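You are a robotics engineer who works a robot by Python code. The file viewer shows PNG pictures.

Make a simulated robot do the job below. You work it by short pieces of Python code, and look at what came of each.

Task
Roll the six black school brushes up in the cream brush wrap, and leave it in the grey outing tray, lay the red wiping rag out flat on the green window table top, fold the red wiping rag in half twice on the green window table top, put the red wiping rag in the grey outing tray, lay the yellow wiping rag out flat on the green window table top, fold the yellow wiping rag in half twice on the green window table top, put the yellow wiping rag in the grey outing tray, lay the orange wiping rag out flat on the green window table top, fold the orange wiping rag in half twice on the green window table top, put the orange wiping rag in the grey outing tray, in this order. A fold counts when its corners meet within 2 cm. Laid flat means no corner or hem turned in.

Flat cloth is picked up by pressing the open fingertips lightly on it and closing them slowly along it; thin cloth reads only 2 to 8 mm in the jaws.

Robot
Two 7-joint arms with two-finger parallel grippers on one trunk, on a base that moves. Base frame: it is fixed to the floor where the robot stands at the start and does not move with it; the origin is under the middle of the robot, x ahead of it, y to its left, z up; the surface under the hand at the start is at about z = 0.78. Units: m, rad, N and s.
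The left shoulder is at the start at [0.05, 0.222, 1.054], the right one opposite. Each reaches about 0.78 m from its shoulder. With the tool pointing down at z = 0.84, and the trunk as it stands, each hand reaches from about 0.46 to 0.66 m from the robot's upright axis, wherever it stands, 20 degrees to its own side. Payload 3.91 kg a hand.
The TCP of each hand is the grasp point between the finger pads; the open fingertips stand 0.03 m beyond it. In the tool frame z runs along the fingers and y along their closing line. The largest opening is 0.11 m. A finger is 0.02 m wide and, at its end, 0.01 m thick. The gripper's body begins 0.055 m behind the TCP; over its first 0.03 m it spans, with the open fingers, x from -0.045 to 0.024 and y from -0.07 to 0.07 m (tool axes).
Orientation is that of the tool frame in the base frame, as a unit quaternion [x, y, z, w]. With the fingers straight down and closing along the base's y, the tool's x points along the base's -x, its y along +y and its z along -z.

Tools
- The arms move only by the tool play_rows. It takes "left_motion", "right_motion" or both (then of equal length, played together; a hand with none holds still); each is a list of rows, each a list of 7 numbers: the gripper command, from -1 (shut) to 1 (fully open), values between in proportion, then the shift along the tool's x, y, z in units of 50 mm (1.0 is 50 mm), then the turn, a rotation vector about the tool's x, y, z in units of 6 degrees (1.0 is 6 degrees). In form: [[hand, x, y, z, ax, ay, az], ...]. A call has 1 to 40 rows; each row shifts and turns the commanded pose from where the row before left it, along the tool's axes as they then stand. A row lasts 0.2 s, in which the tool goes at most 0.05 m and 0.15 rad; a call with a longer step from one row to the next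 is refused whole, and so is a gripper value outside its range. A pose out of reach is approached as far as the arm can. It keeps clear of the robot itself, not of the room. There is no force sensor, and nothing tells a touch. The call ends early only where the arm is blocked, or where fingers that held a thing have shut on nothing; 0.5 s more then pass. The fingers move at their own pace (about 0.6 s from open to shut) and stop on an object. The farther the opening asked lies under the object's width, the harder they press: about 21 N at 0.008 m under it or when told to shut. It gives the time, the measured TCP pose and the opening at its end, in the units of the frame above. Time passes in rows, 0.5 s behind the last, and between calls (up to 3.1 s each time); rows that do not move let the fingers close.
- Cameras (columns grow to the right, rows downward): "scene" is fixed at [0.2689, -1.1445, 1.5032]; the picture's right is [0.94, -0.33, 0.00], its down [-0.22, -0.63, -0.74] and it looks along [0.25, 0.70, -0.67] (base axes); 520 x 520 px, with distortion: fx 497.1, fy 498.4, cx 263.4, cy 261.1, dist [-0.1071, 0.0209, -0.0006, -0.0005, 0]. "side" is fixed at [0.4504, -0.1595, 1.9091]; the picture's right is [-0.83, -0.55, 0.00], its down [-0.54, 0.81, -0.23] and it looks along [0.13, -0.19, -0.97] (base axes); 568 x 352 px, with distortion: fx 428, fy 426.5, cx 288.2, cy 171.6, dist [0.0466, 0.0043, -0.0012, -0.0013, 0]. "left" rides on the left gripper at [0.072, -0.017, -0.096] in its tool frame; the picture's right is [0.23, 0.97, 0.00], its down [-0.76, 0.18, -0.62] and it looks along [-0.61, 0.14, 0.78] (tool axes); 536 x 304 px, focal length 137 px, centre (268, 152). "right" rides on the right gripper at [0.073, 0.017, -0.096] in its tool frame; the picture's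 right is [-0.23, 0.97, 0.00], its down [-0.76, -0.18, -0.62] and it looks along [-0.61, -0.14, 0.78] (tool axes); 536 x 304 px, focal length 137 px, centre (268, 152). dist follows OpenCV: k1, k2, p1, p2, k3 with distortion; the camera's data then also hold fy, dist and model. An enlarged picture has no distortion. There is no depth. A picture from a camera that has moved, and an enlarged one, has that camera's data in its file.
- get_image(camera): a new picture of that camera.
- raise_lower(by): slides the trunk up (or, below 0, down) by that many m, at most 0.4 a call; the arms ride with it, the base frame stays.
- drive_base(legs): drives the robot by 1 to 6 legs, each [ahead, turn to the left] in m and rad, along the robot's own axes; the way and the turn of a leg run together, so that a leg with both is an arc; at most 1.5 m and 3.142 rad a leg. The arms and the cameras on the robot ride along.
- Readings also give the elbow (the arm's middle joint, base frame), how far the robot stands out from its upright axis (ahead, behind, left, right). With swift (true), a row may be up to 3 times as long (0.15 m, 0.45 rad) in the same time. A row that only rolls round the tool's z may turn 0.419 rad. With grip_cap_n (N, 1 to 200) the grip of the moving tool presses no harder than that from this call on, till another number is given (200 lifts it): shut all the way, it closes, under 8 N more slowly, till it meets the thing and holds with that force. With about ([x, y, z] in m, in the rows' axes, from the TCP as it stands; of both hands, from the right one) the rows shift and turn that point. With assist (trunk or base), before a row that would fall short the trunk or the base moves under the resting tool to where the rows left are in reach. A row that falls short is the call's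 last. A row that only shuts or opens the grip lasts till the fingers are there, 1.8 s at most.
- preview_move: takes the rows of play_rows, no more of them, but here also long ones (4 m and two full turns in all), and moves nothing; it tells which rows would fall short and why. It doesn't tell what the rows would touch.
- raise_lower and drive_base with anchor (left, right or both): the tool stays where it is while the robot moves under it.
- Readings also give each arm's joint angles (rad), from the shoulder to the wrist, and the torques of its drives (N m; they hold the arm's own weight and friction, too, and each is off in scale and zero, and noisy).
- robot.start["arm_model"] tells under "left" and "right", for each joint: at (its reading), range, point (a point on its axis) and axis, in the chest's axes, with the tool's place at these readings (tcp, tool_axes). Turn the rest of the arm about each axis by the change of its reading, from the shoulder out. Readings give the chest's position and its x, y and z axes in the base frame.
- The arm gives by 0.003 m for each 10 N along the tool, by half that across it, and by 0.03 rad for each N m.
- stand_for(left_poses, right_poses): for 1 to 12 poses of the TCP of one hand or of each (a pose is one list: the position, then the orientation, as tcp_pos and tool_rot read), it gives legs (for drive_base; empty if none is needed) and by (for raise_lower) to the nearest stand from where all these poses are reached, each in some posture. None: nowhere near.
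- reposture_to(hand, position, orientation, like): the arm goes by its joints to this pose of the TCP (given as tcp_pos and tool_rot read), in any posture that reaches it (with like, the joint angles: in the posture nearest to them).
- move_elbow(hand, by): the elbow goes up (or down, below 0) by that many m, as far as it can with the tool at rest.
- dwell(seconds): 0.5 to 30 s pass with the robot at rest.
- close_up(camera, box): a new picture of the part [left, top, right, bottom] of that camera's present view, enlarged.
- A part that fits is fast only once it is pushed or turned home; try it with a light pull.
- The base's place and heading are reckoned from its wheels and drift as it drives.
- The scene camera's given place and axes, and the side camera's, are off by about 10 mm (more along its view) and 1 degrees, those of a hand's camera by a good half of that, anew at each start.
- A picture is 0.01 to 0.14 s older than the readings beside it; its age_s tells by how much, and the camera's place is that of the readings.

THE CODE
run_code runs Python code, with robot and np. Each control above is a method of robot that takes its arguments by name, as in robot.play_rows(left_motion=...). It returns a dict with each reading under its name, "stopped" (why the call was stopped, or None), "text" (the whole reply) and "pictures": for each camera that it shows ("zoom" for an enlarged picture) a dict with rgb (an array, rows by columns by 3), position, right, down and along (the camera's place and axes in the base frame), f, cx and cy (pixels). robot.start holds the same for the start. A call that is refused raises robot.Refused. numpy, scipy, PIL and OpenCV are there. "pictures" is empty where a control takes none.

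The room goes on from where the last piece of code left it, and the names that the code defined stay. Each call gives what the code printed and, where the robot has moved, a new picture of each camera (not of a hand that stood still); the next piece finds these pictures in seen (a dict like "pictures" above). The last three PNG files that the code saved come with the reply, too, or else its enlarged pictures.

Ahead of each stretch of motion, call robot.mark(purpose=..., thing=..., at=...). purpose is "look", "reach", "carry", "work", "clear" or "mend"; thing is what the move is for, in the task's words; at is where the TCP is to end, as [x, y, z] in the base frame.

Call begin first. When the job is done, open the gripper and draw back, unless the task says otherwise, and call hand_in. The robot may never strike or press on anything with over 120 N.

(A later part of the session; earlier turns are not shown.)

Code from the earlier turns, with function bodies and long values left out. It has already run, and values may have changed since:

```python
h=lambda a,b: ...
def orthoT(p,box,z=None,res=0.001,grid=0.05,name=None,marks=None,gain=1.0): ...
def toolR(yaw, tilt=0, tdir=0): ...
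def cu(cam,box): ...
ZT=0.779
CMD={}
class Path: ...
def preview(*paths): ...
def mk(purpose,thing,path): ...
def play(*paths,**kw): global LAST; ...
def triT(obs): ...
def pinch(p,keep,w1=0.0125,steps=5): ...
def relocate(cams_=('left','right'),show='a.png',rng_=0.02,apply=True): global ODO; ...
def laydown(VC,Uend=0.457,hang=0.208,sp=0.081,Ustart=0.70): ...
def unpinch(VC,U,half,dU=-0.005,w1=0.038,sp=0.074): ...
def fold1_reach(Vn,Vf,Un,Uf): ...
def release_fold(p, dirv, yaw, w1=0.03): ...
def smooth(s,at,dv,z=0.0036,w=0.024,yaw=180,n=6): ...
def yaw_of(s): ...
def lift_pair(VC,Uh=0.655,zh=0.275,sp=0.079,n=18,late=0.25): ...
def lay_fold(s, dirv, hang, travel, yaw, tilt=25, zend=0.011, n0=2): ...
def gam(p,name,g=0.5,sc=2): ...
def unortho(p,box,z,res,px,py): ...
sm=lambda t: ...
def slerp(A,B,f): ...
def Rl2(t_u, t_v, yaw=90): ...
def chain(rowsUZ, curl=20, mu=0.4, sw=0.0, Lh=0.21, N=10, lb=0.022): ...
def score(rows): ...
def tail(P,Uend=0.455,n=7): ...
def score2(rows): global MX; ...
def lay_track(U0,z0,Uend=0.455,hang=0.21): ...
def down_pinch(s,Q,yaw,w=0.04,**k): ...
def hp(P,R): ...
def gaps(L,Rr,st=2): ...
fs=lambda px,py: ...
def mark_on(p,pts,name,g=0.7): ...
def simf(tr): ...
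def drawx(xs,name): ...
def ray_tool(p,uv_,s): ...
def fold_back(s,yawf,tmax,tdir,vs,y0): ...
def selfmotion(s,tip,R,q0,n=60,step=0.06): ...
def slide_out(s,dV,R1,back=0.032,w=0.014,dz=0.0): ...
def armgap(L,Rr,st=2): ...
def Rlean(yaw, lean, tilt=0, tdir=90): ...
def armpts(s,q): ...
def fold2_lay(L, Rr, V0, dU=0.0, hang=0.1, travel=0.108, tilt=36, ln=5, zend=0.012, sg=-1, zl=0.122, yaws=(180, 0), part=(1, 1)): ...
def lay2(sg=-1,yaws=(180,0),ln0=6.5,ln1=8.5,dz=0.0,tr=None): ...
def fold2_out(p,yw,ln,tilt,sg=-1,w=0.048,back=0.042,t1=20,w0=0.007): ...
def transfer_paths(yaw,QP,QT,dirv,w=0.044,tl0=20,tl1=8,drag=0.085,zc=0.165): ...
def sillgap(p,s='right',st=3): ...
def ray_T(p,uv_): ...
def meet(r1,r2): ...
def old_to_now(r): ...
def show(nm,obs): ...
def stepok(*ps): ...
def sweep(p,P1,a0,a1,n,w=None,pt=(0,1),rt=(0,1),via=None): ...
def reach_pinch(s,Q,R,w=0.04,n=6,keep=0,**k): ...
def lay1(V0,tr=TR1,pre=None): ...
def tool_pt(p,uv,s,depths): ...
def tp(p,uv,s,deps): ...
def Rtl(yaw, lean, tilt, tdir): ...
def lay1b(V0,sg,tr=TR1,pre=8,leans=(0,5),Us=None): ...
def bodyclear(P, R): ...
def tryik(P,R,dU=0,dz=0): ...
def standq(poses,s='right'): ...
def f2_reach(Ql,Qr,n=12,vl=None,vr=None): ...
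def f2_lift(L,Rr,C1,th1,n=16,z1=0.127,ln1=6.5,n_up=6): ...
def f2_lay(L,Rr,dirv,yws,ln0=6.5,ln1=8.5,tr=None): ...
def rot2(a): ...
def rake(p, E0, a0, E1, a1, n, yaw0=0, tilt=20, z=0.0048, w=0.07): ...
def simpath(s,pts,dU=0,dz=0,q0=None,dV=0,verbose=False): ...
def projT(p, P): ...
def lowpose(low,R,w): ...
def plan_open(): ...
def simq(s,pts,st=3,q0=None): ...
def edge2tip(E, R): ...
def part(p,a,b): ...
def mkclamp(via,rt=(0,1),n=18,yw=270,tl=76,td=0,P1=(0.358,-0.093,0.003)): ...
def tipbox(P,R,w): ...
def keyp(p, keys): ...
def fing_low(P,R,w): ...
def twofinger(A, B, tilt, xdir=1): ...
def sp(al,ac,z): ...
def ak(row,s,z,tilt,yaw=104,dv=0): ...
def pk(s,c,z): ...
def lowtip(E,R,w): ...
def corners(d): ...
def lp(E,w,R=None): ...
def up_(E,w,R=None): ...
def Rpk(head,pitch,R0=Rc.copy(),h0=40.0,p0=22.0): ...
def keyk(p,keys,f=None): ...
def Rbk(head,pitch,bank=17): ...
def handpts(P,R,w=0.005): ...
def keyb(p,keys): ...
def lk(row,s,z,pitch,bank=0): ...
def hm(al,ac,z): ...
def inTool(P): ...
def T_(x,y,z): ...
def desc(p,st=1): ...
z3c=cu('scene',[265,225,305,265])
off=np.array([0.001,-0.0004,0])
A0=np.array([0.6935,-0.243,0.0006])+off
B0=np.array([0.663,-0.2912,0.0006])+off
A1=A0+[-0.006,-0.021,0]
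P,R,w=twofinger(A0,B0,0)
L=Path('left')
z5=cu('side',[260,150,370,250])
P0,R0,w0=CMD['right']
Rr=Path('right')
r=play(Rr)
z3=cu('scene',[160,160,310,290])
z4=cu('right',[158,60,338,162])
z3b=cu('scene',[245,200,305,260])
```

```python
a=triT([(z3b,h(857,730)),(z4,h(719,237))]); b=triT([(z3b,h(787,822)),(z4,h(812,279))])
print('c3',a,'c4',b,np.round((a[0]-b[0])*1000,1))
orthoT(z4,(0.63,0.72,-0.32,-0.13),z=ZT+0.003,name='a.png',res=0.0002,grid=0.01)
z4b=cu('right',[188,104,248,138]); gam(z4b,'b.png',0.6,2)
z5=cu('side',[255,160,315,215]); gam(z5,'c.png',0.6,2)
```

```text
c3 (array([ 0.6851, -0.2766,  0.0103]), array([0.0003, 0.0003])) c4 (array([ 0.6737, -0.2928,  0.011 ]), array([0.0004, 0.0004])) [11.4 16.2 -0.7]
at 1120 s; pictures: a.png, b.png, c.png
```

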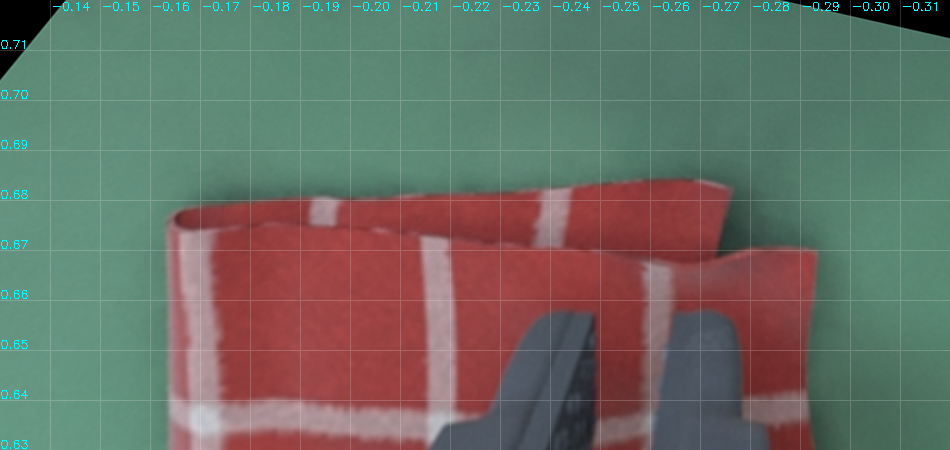

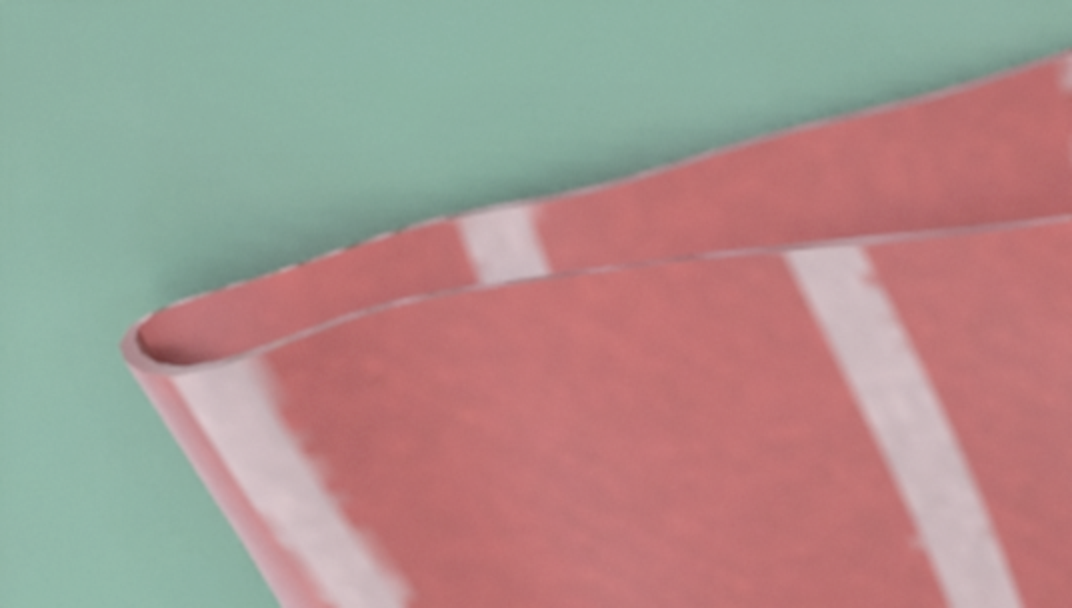

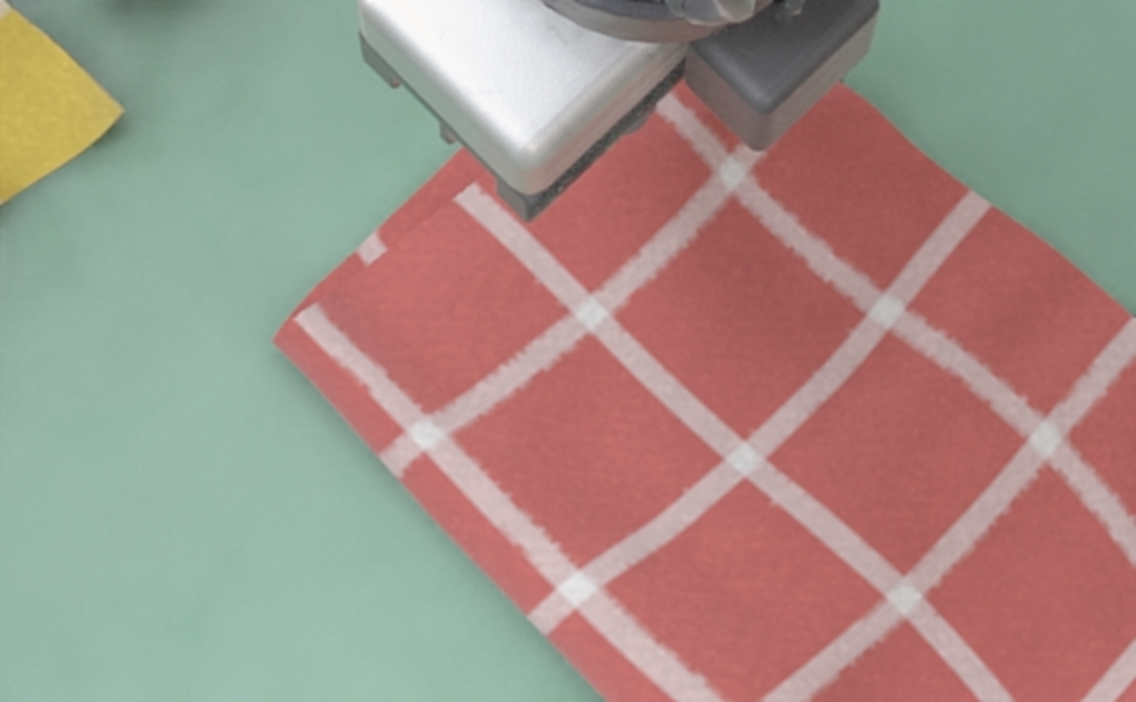

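```python
for nm,a,b,c in [('s3',(383,243),(330,516),(425,434)),('s2',(394,494),(513,488),(591,315)),('s1',(452,718),(675,458),(733,174))]:
    X,e=triT([(z3b,h(*a)),(z4,h(*b)),(z5,h(*c))]); print(nm,np.round(X,4),np.round(e*1000,1))
for nm,a,c in [('s3b',(31,258),(577,588)),('s2b',(38,506),(744,461))]:
    X,e=triT([(z3b,h(*a)),(z5,h(*c))]); print(nm,np.round(X,4),np.round(e*1000,1))
for nm,b,c in [('hem s3',(215,365),(305,312)),('hem s2',(825,250),(466,191)),('apex',(125,345),(273,341)),('hem s4',(497,212),(368,244))]:
    X,e=triT([(z4b,h(*b)),(z5,h(*c))]); print(nm,np.round(X,4),np.round(e*1000,1))
P,R,w=twofinger(np.array([0.690,-0.255,0.0006]),np.array([0.652,-0.186,0.0085]),0); print(P,R,w)
```

```text
s3 [ 0.6409 -0.1748  0.0097] [0.6 0.5 0.1]
s2 [ 0.6362 -0.2182  0.0043] [0.9 0.8 0.3]
s1 [ 0.6372 -0.2599  0.0046] [2.  2.6 0.9]
s3b [ 0.5955 -0.1751  0.0112] [0.2 0.2]
s2b [ 0.5915 -0.2192  0.0069] [0.4 0.4]
hem s3 [ 0.6768 -0.1743  0.0107] [0.3 0.3]
hem s2 [ 0.6734 -0.2175  0.0051] [0.3 0.3]
apex [ 0.6778 -0.1657  0.0059] [0.2 0.2]
hem s4 [ 0.68   -0.1948  0.0022] [0.2 0.2]
[ 0.671  -0.2205  0.0046] [[ 0.8759  0.48   -0.0481]
 [ 0.4824 -0.8716  0.0874]
 [ 0.     -0.0998 -0.995 ]] 0.06916697543799431
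at 1120 s; pictures: none, as the robot has not moved
```

```python
z5=cu('side',[255,150,370,250]); orthoT(z5,(0.42,0.70,-0.33,-0.14),z=ZT+0.005,name='a.png',res=0.0003,grid=0.02)
z3c=cu('scene',[200,225,290,275]); gam(z3c,'b.png',0.55,2)
```

```text
at 1120 s; pictures: a.png, b.png
```

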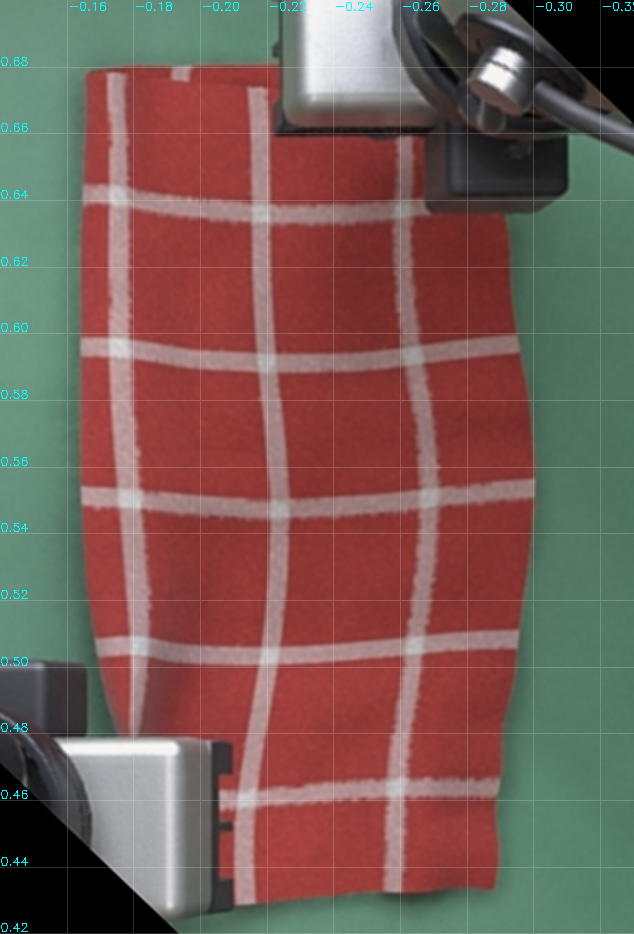

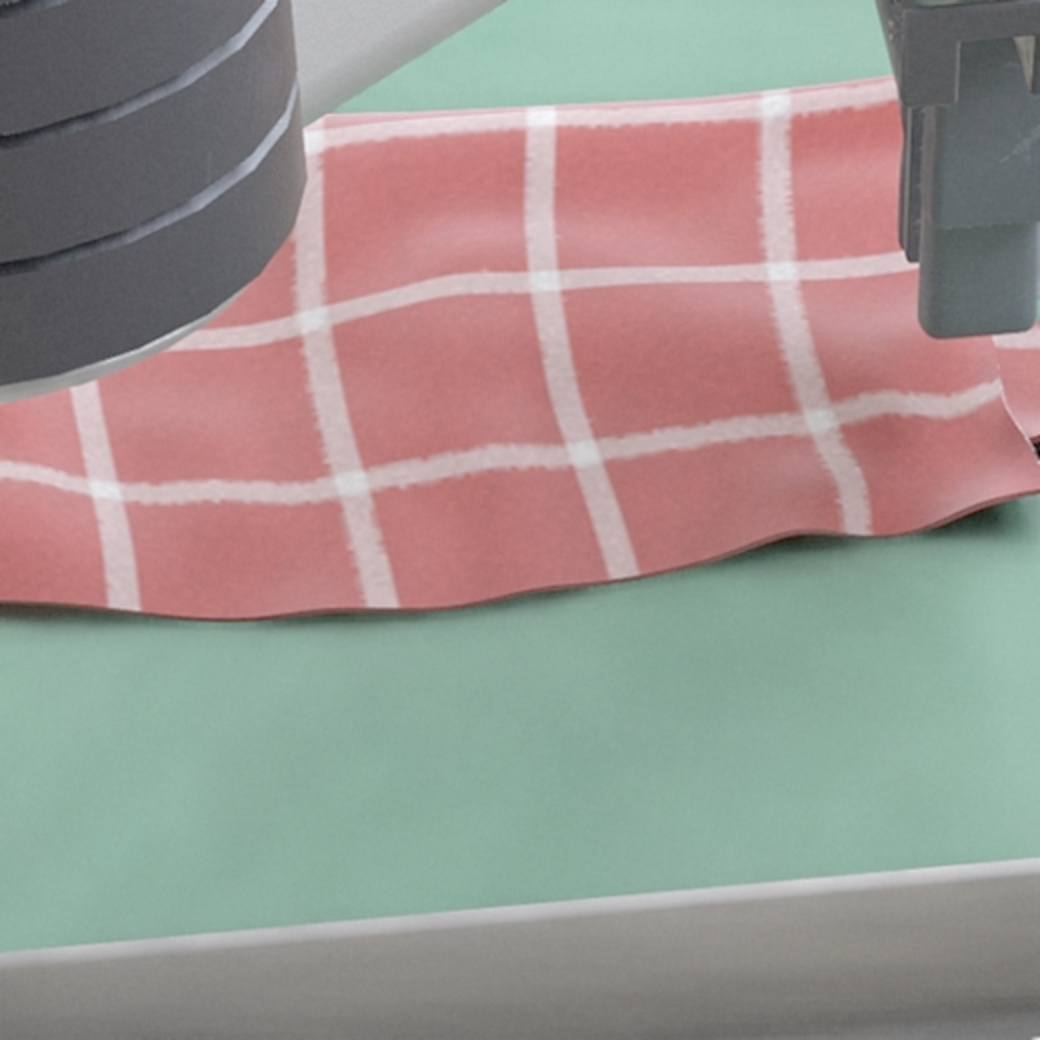

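```python
A0=np.array([0.6885,-0.254,0.0003])+off; B0=np.array([0.648,-0.217,0.0022])+off; B1=B0+[0.005,0.021,0]
P,R,w=twofinger(A0,B0,0); print(P,w)
Rr=Path('right')
Rr.to(P+[0,0,0.016],R,w,n=8)
Rr.add(P+[0,0,0.006],R,w).add(P,R,w).add(P,R,w)
for f in (0.2,0.4,0.6,0.8,1.0):
    Rr.add(*twofinger(A0,B0+(B1-B0)*f,0))
Rr.wait(2)
assert stepok(Rr); r=preview(Rr); assert 'every row' in r['text']
mk('mend','red wiping rag',Rr)
r=play(Rr)
z3=cu('scene',[160,160,310,290]); gam(z3,'a.png',0.7,2)
z4=cu('right',[158,60,358,173]); gam(z4,'b.png',0.7,2)
z3b=cu('scene',[245,200,305,260]); gam(z3b,'c.png',0.7,2)
```

```text
[ 0.6693 -0.2359  0.0013] 0.0448895254124136
max step 0.134 0.01
18 rows: every row is in reach
right tip [ 0.6719 -0.2249  0.0032] err mm [0.1 0.5 2. ] rot err [-0.2 -0.3 -0. ] w 0.0583 q [ 1.56  0.16 -1.73  1.13 -1.49  1.41  0.42] tq [12.53, -0.72, 4.21, 0.2]
at 1124 s; pictures: scene, right, side, a.png, b.png, c.png
```

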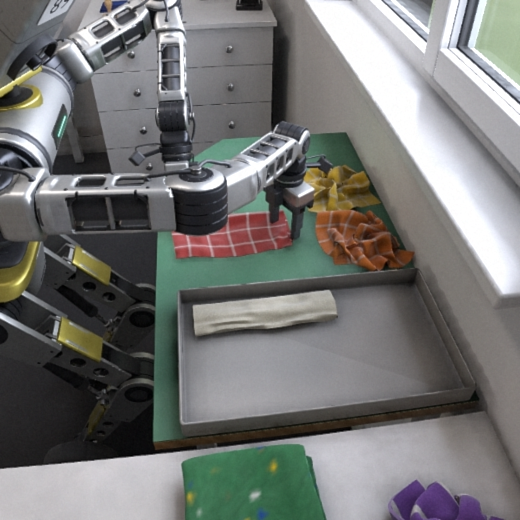

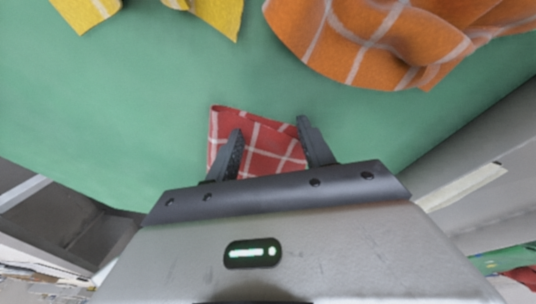

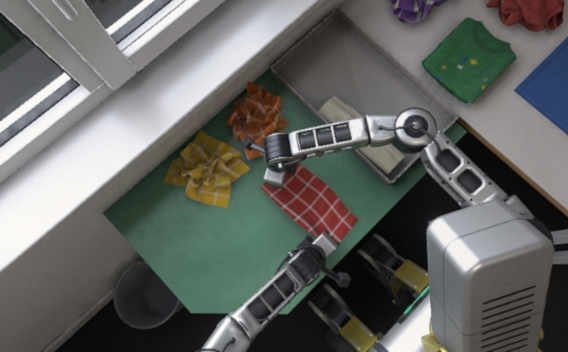

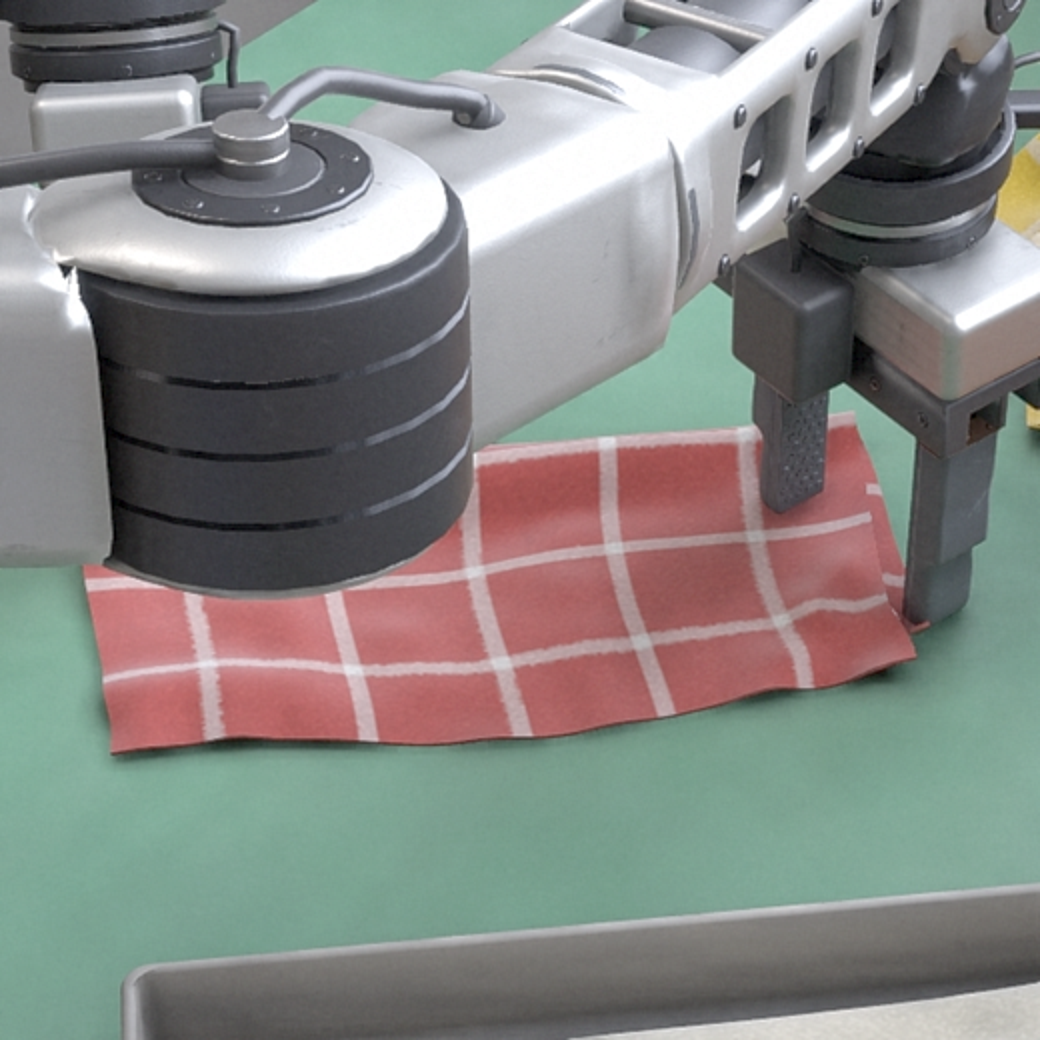

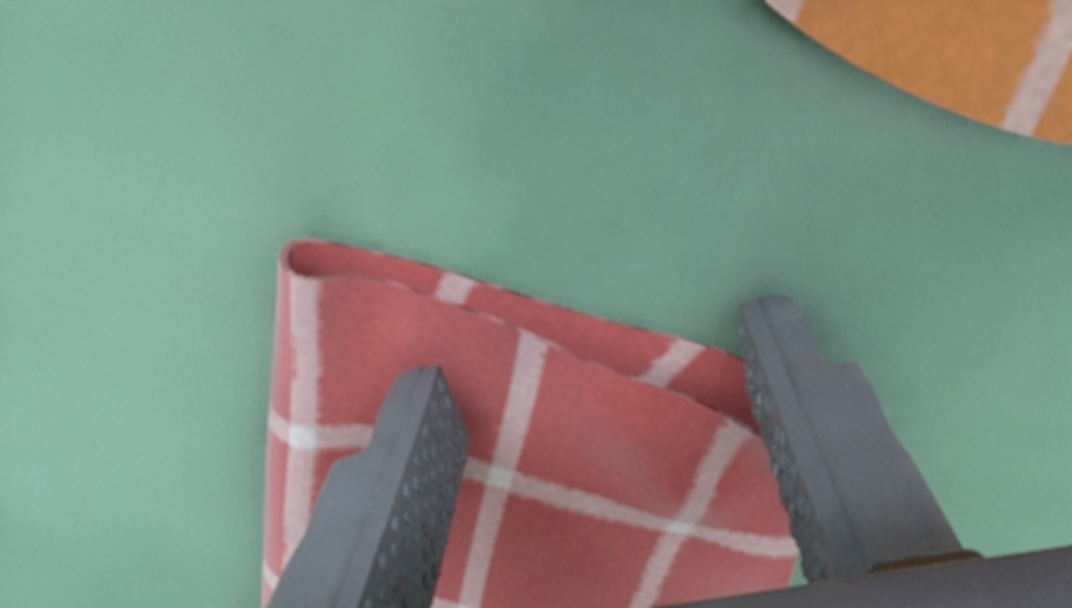

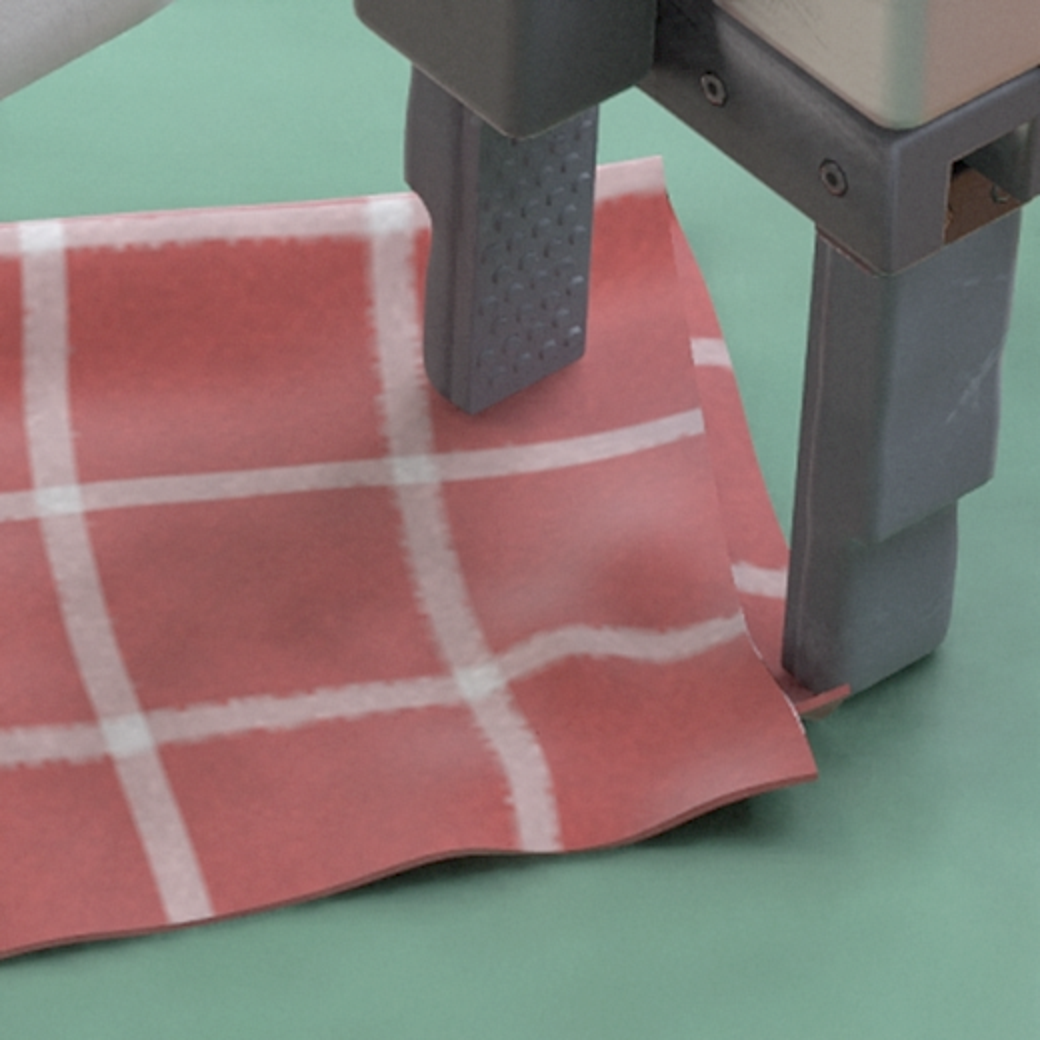

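```python
for nm,a,b in [('s3hem',(663,175),(305,280)),('s3',(393,210),(303,437)),('s2',(415,468),(498,478)),('s2hem',(702,420),(535,338)),('s4hem',(727,352),(460,276)),('s1hem',(745,628),(737,425)),('s5hem',(785,583),(690,343))]:
    X,e=triT([(z3b,h(*a)),(z4,h(*b))]); print(nm,np.round(X,4),np.round(e*1000,1))
z4b=cu('right',[200,96,250,124]); gam(z4b,'b.png',0.6,2)
z5=cu('side',[255,150,370,250]); orthoT(z5,(0.42,0.70,-0.33,-0.14),z=ZT+0.005,name='a.png',res=0.0003,grid=0.02)
```

```text
s3hem [ 0.6783 -0.169   0.0129] [0.6 0.6]
s3 [ 0.6429 -0.1711  0.0119] [0.4 0.4]
s2 [ 0.6399 -0.2123  0.0032] [0.8 0.8]
s2hem [ 0.677  -0.2103  0.0055] [0.5 0.5]
s4hem [ 0.6831 -0.1937  0.0026] [0.5 0.5]
s1hem [ 0.6745 -0.2544  0.009 ] [1. 1.]
s5hem [ 0.6836 -0.2396  0.0019] [0.4 0.4]
at 1124 s; pictures: b.png, a.png
```

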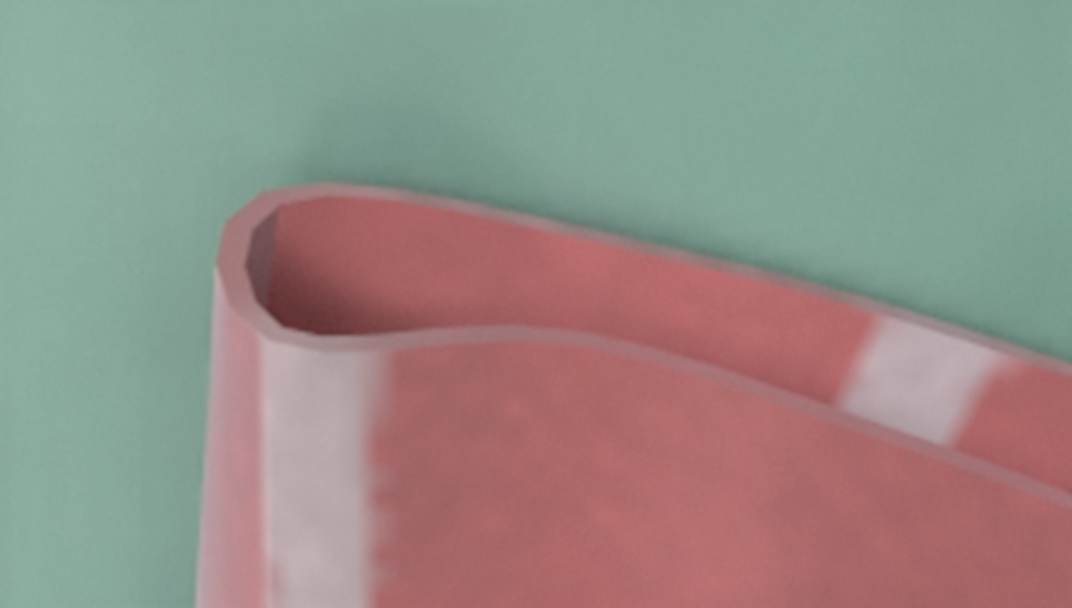

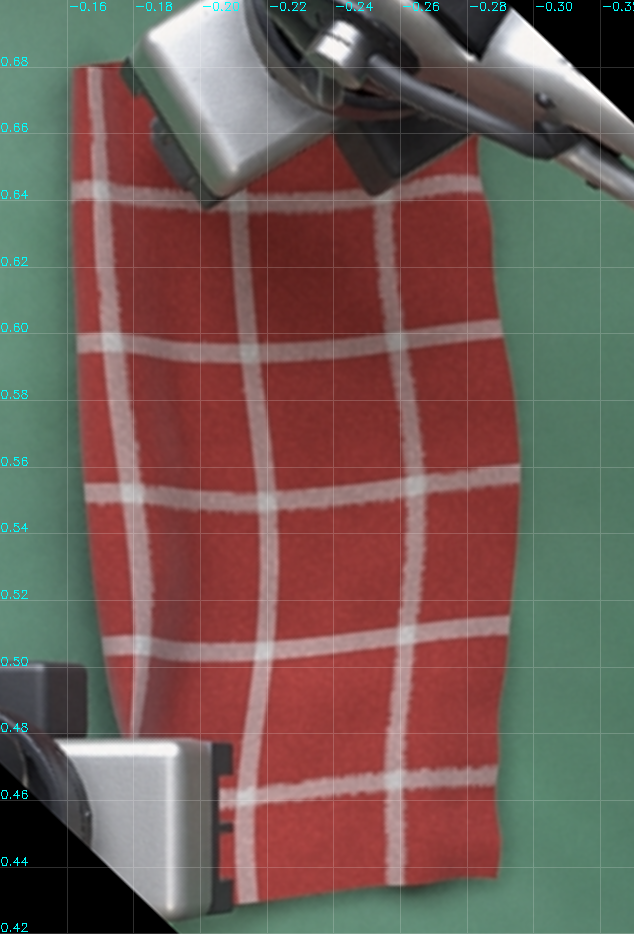

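```python
Rr=Path('right')
Bs=[(0.653,-0.191,0.0032),(0.653,-0.186,0.0040),(0.653,-0.181,0.0044),(0.653,-0.177,0.0046)]
for b in Bs: Rr.add(*twofinger(A0,np.array(b)+off,0))
Rr.wait(1)
assert stepok(Rr)
mk('mend','red wiping rag',Rr)
r=play(Rr)
z4=cu('right',[158,60,358,173]); gam(z4,'a.png',0.7,2)
z3b=cu('scene',[245,200,305,260]); gam(z3b,'b.png',0.7,2)
z5=cu('side',[255,150,370,250]); orthoT(z5,(0.42,0.70,-0.33,-0.14),z=ZT+0.005,name='c.png',res=0.0003,grid=0.02)
```

```text
max step 0.038 0.002
right tip [ 0.672  -0.2159  0.0043] err mm [ 0.2 -0.   1.9] rot err [-0.2 -0.2  0.1] w 0.0747 q [ 1.56  0.14 -1.72  1.1  -1.48  1.4   0.52] tq [12.46, -0.37, 4.08, 0.92]
at 1125 s; pictures: scene, right, side, a.png, b.png, c.png
```

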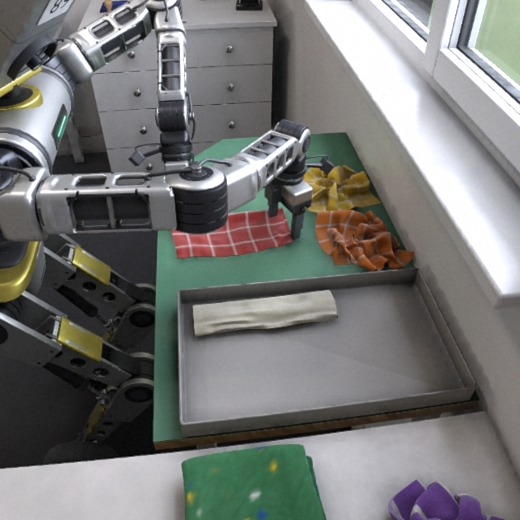

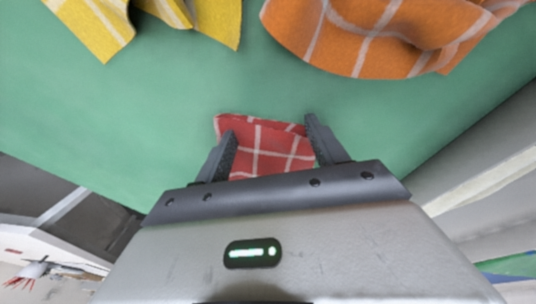

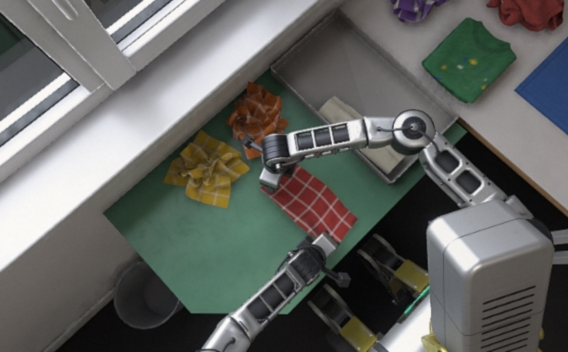

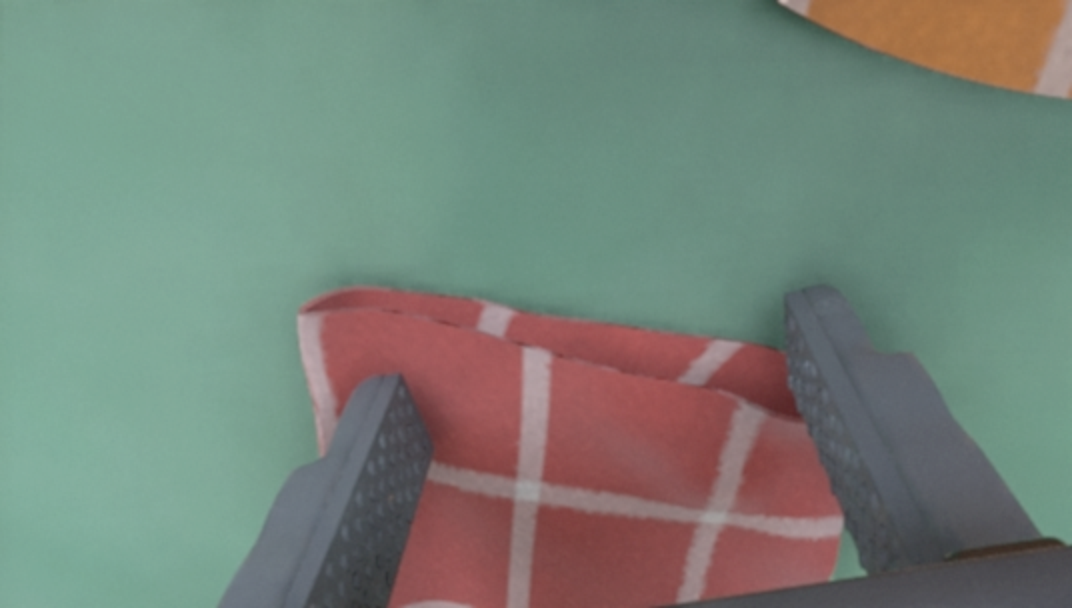

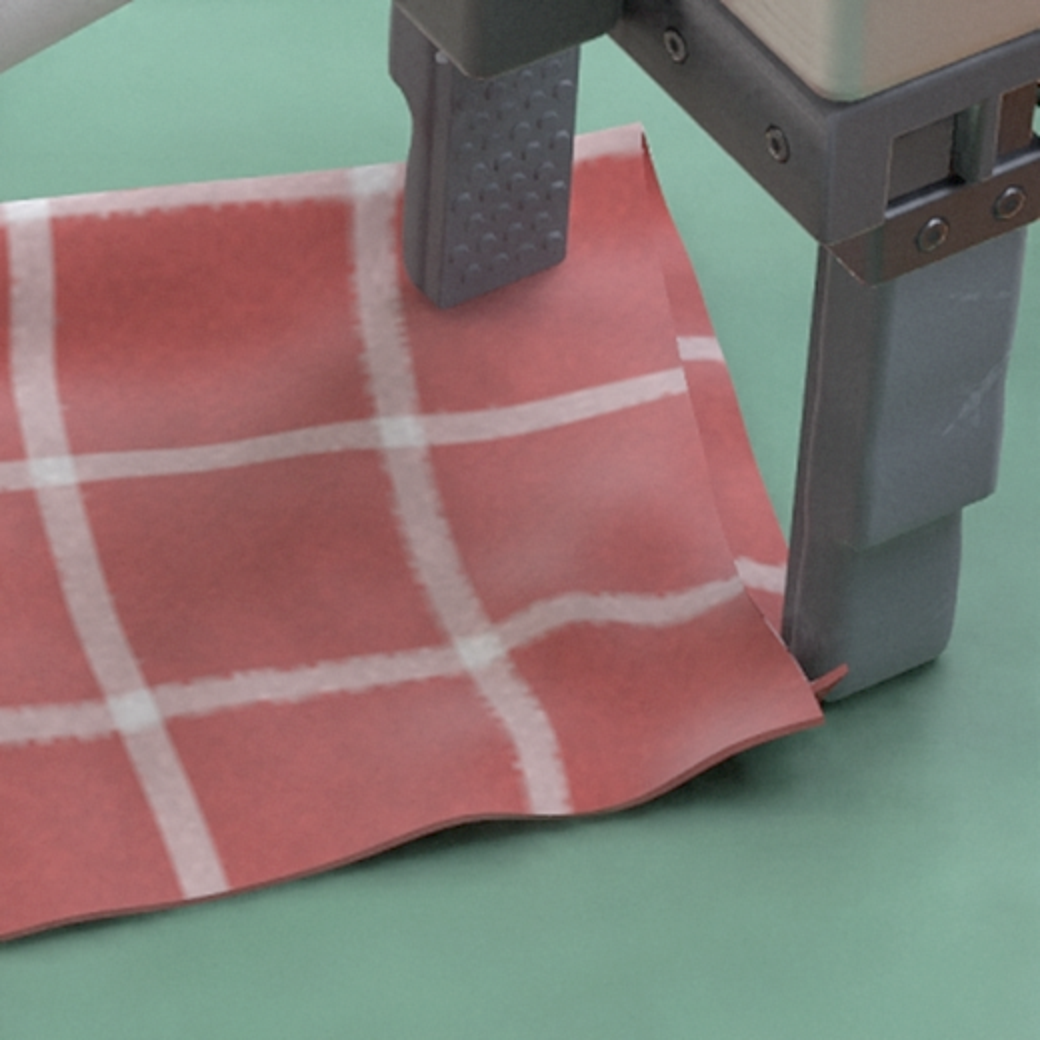

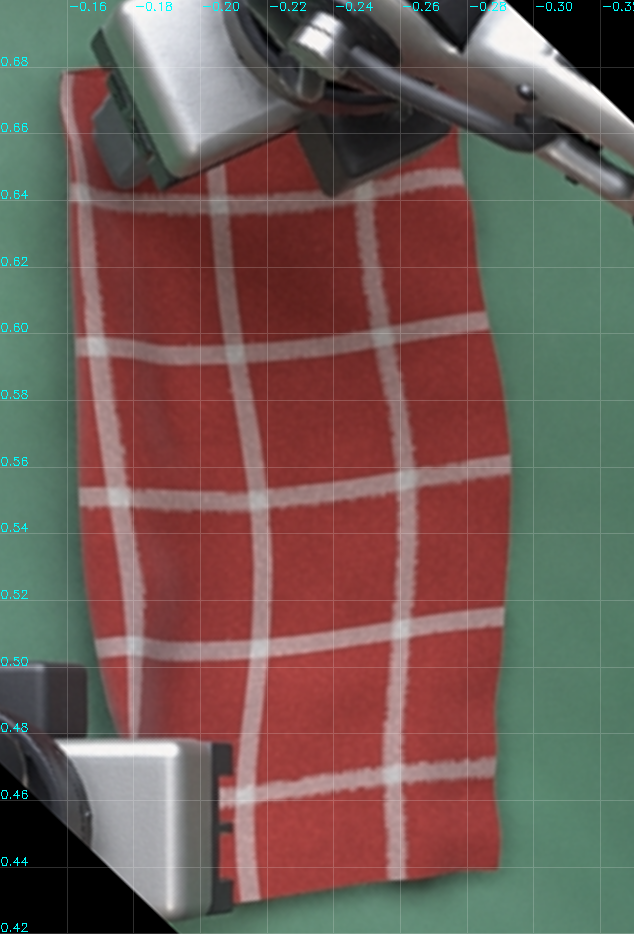

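```python
Rr=Path('right')
Bs=[(0.654,-0.172,0.0046),(0.655,-0.167,0.0044),(0.656,-0.163,0.0040),(0.657,-0.160,0.0030),(0.657,-0.160,0.0012)]
for b in Bs: Rr.add(*twofinger(A0,np.array(b)+off,0))
Rr.wait(4)
P,R,w=Rr.pts[-1]
Rr.add(P+[0,0,0.008],R,w).add(P+[0,0,0.02],R,w).add(P+[-0.003,-0.003,0.032],R,w)
assert stepok(Rr)
mk('mend','red wiping rag',Rr)
r=play(Rr)
z4=cu('right',[158,60,358,173]); gam(z4,'a.png',0.7,2)
z3b=cu('scene',[245,200,305,260]); gam(z3b,'b.png',0.7,2)
z5=cu('side',[255,150,370,250]); orthoT(z5,(0.42,0.70,-0.33,-0.14),z=ZT+0.005,name='c.png',res=0.0003,grid=0.02)
```

```text
max step 0.034 0.013
right tip [ 0.6704 -0.2096  0.0321] err mm [-0.4  0.8 -0.6] rot err [ 0.1 -0.   0.2] w 0.0868 q [ 1.61  0.11 -1.71  1.11 -1.46  1.46  0.66] tq [15.44, 0.17, 5.81, -0.26]
at 1128 s; pictures: scene, right, side, a.png, b.png, c.png
```

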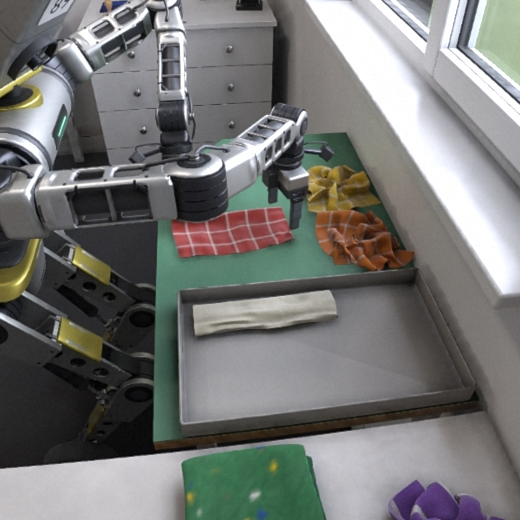

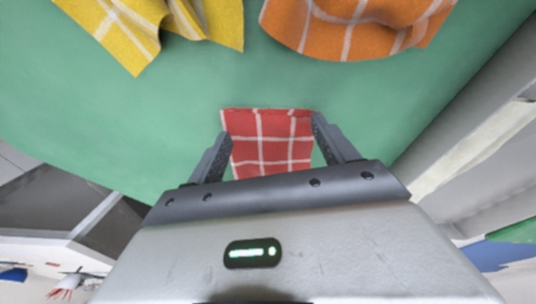

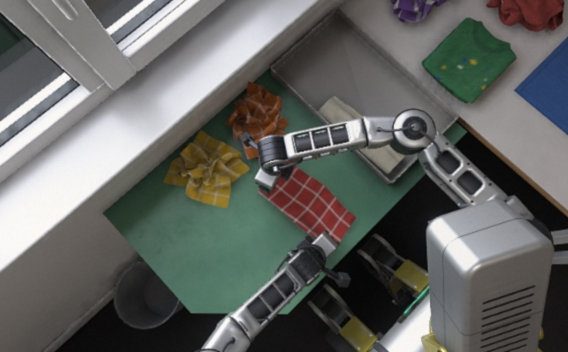

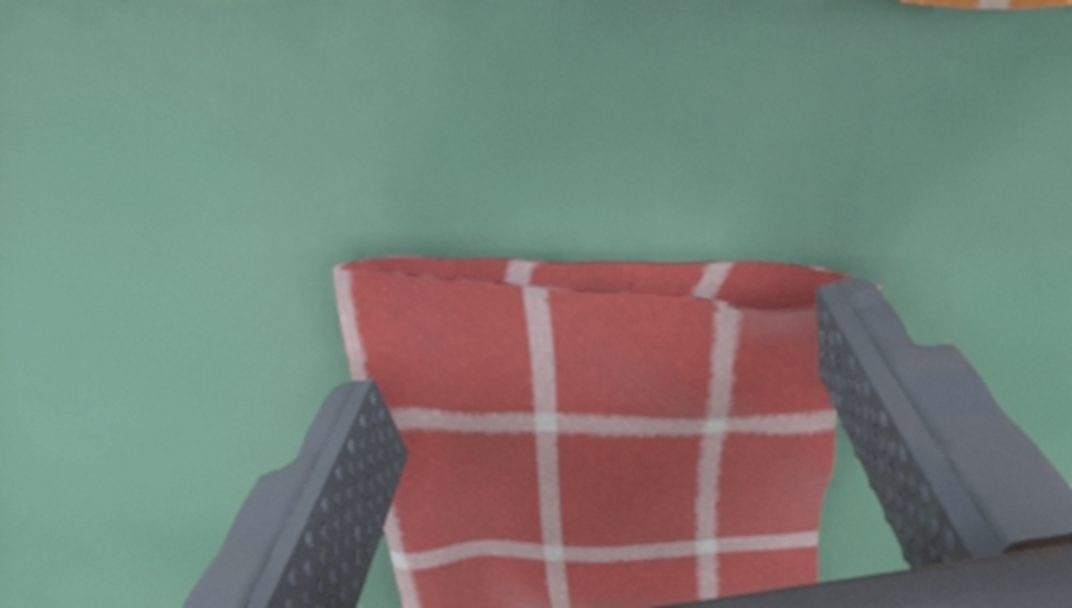

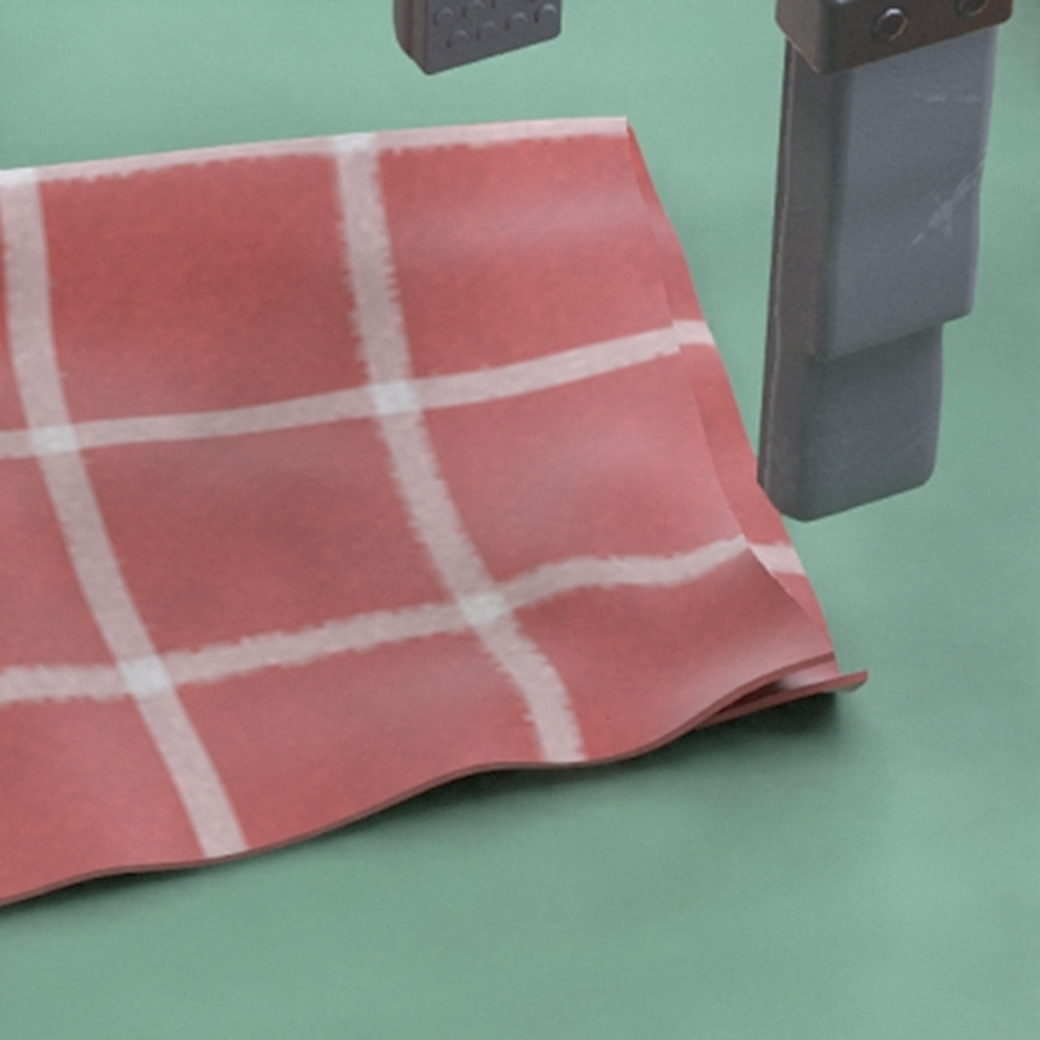

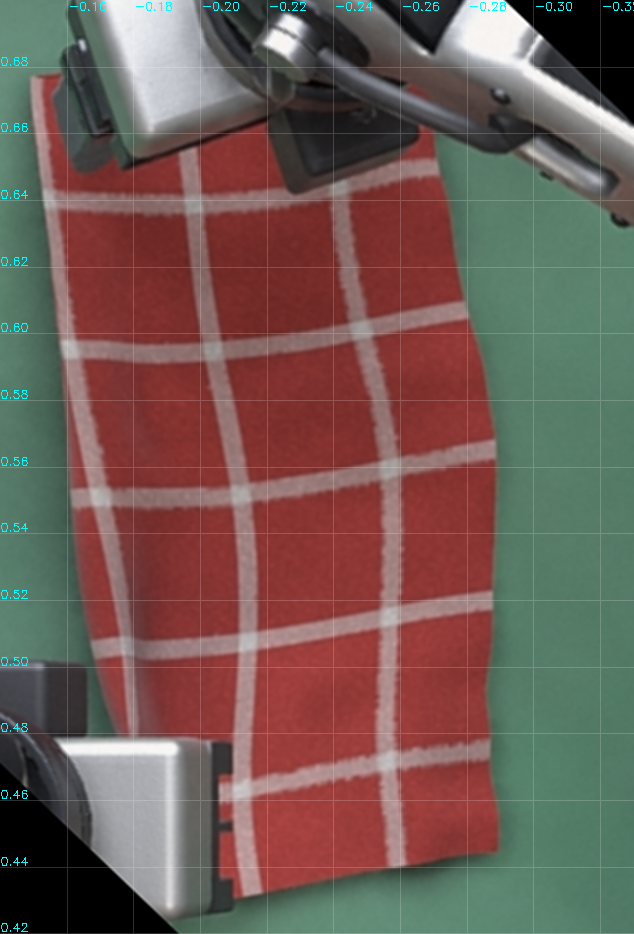

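```python
z2=cu('left',[178,60,308,134]); gam(z2,'a.png',0.6,2)
z3=cu('scene',[160,205,220,265]); gam(z3,'b.png',0.6,2)
z5b=cu('side',[320,200,375,250]); gam(z5b,'c.png',0.6,2)
```

```text
at 1128 s; pictures: a.png, b.png, c.png
```

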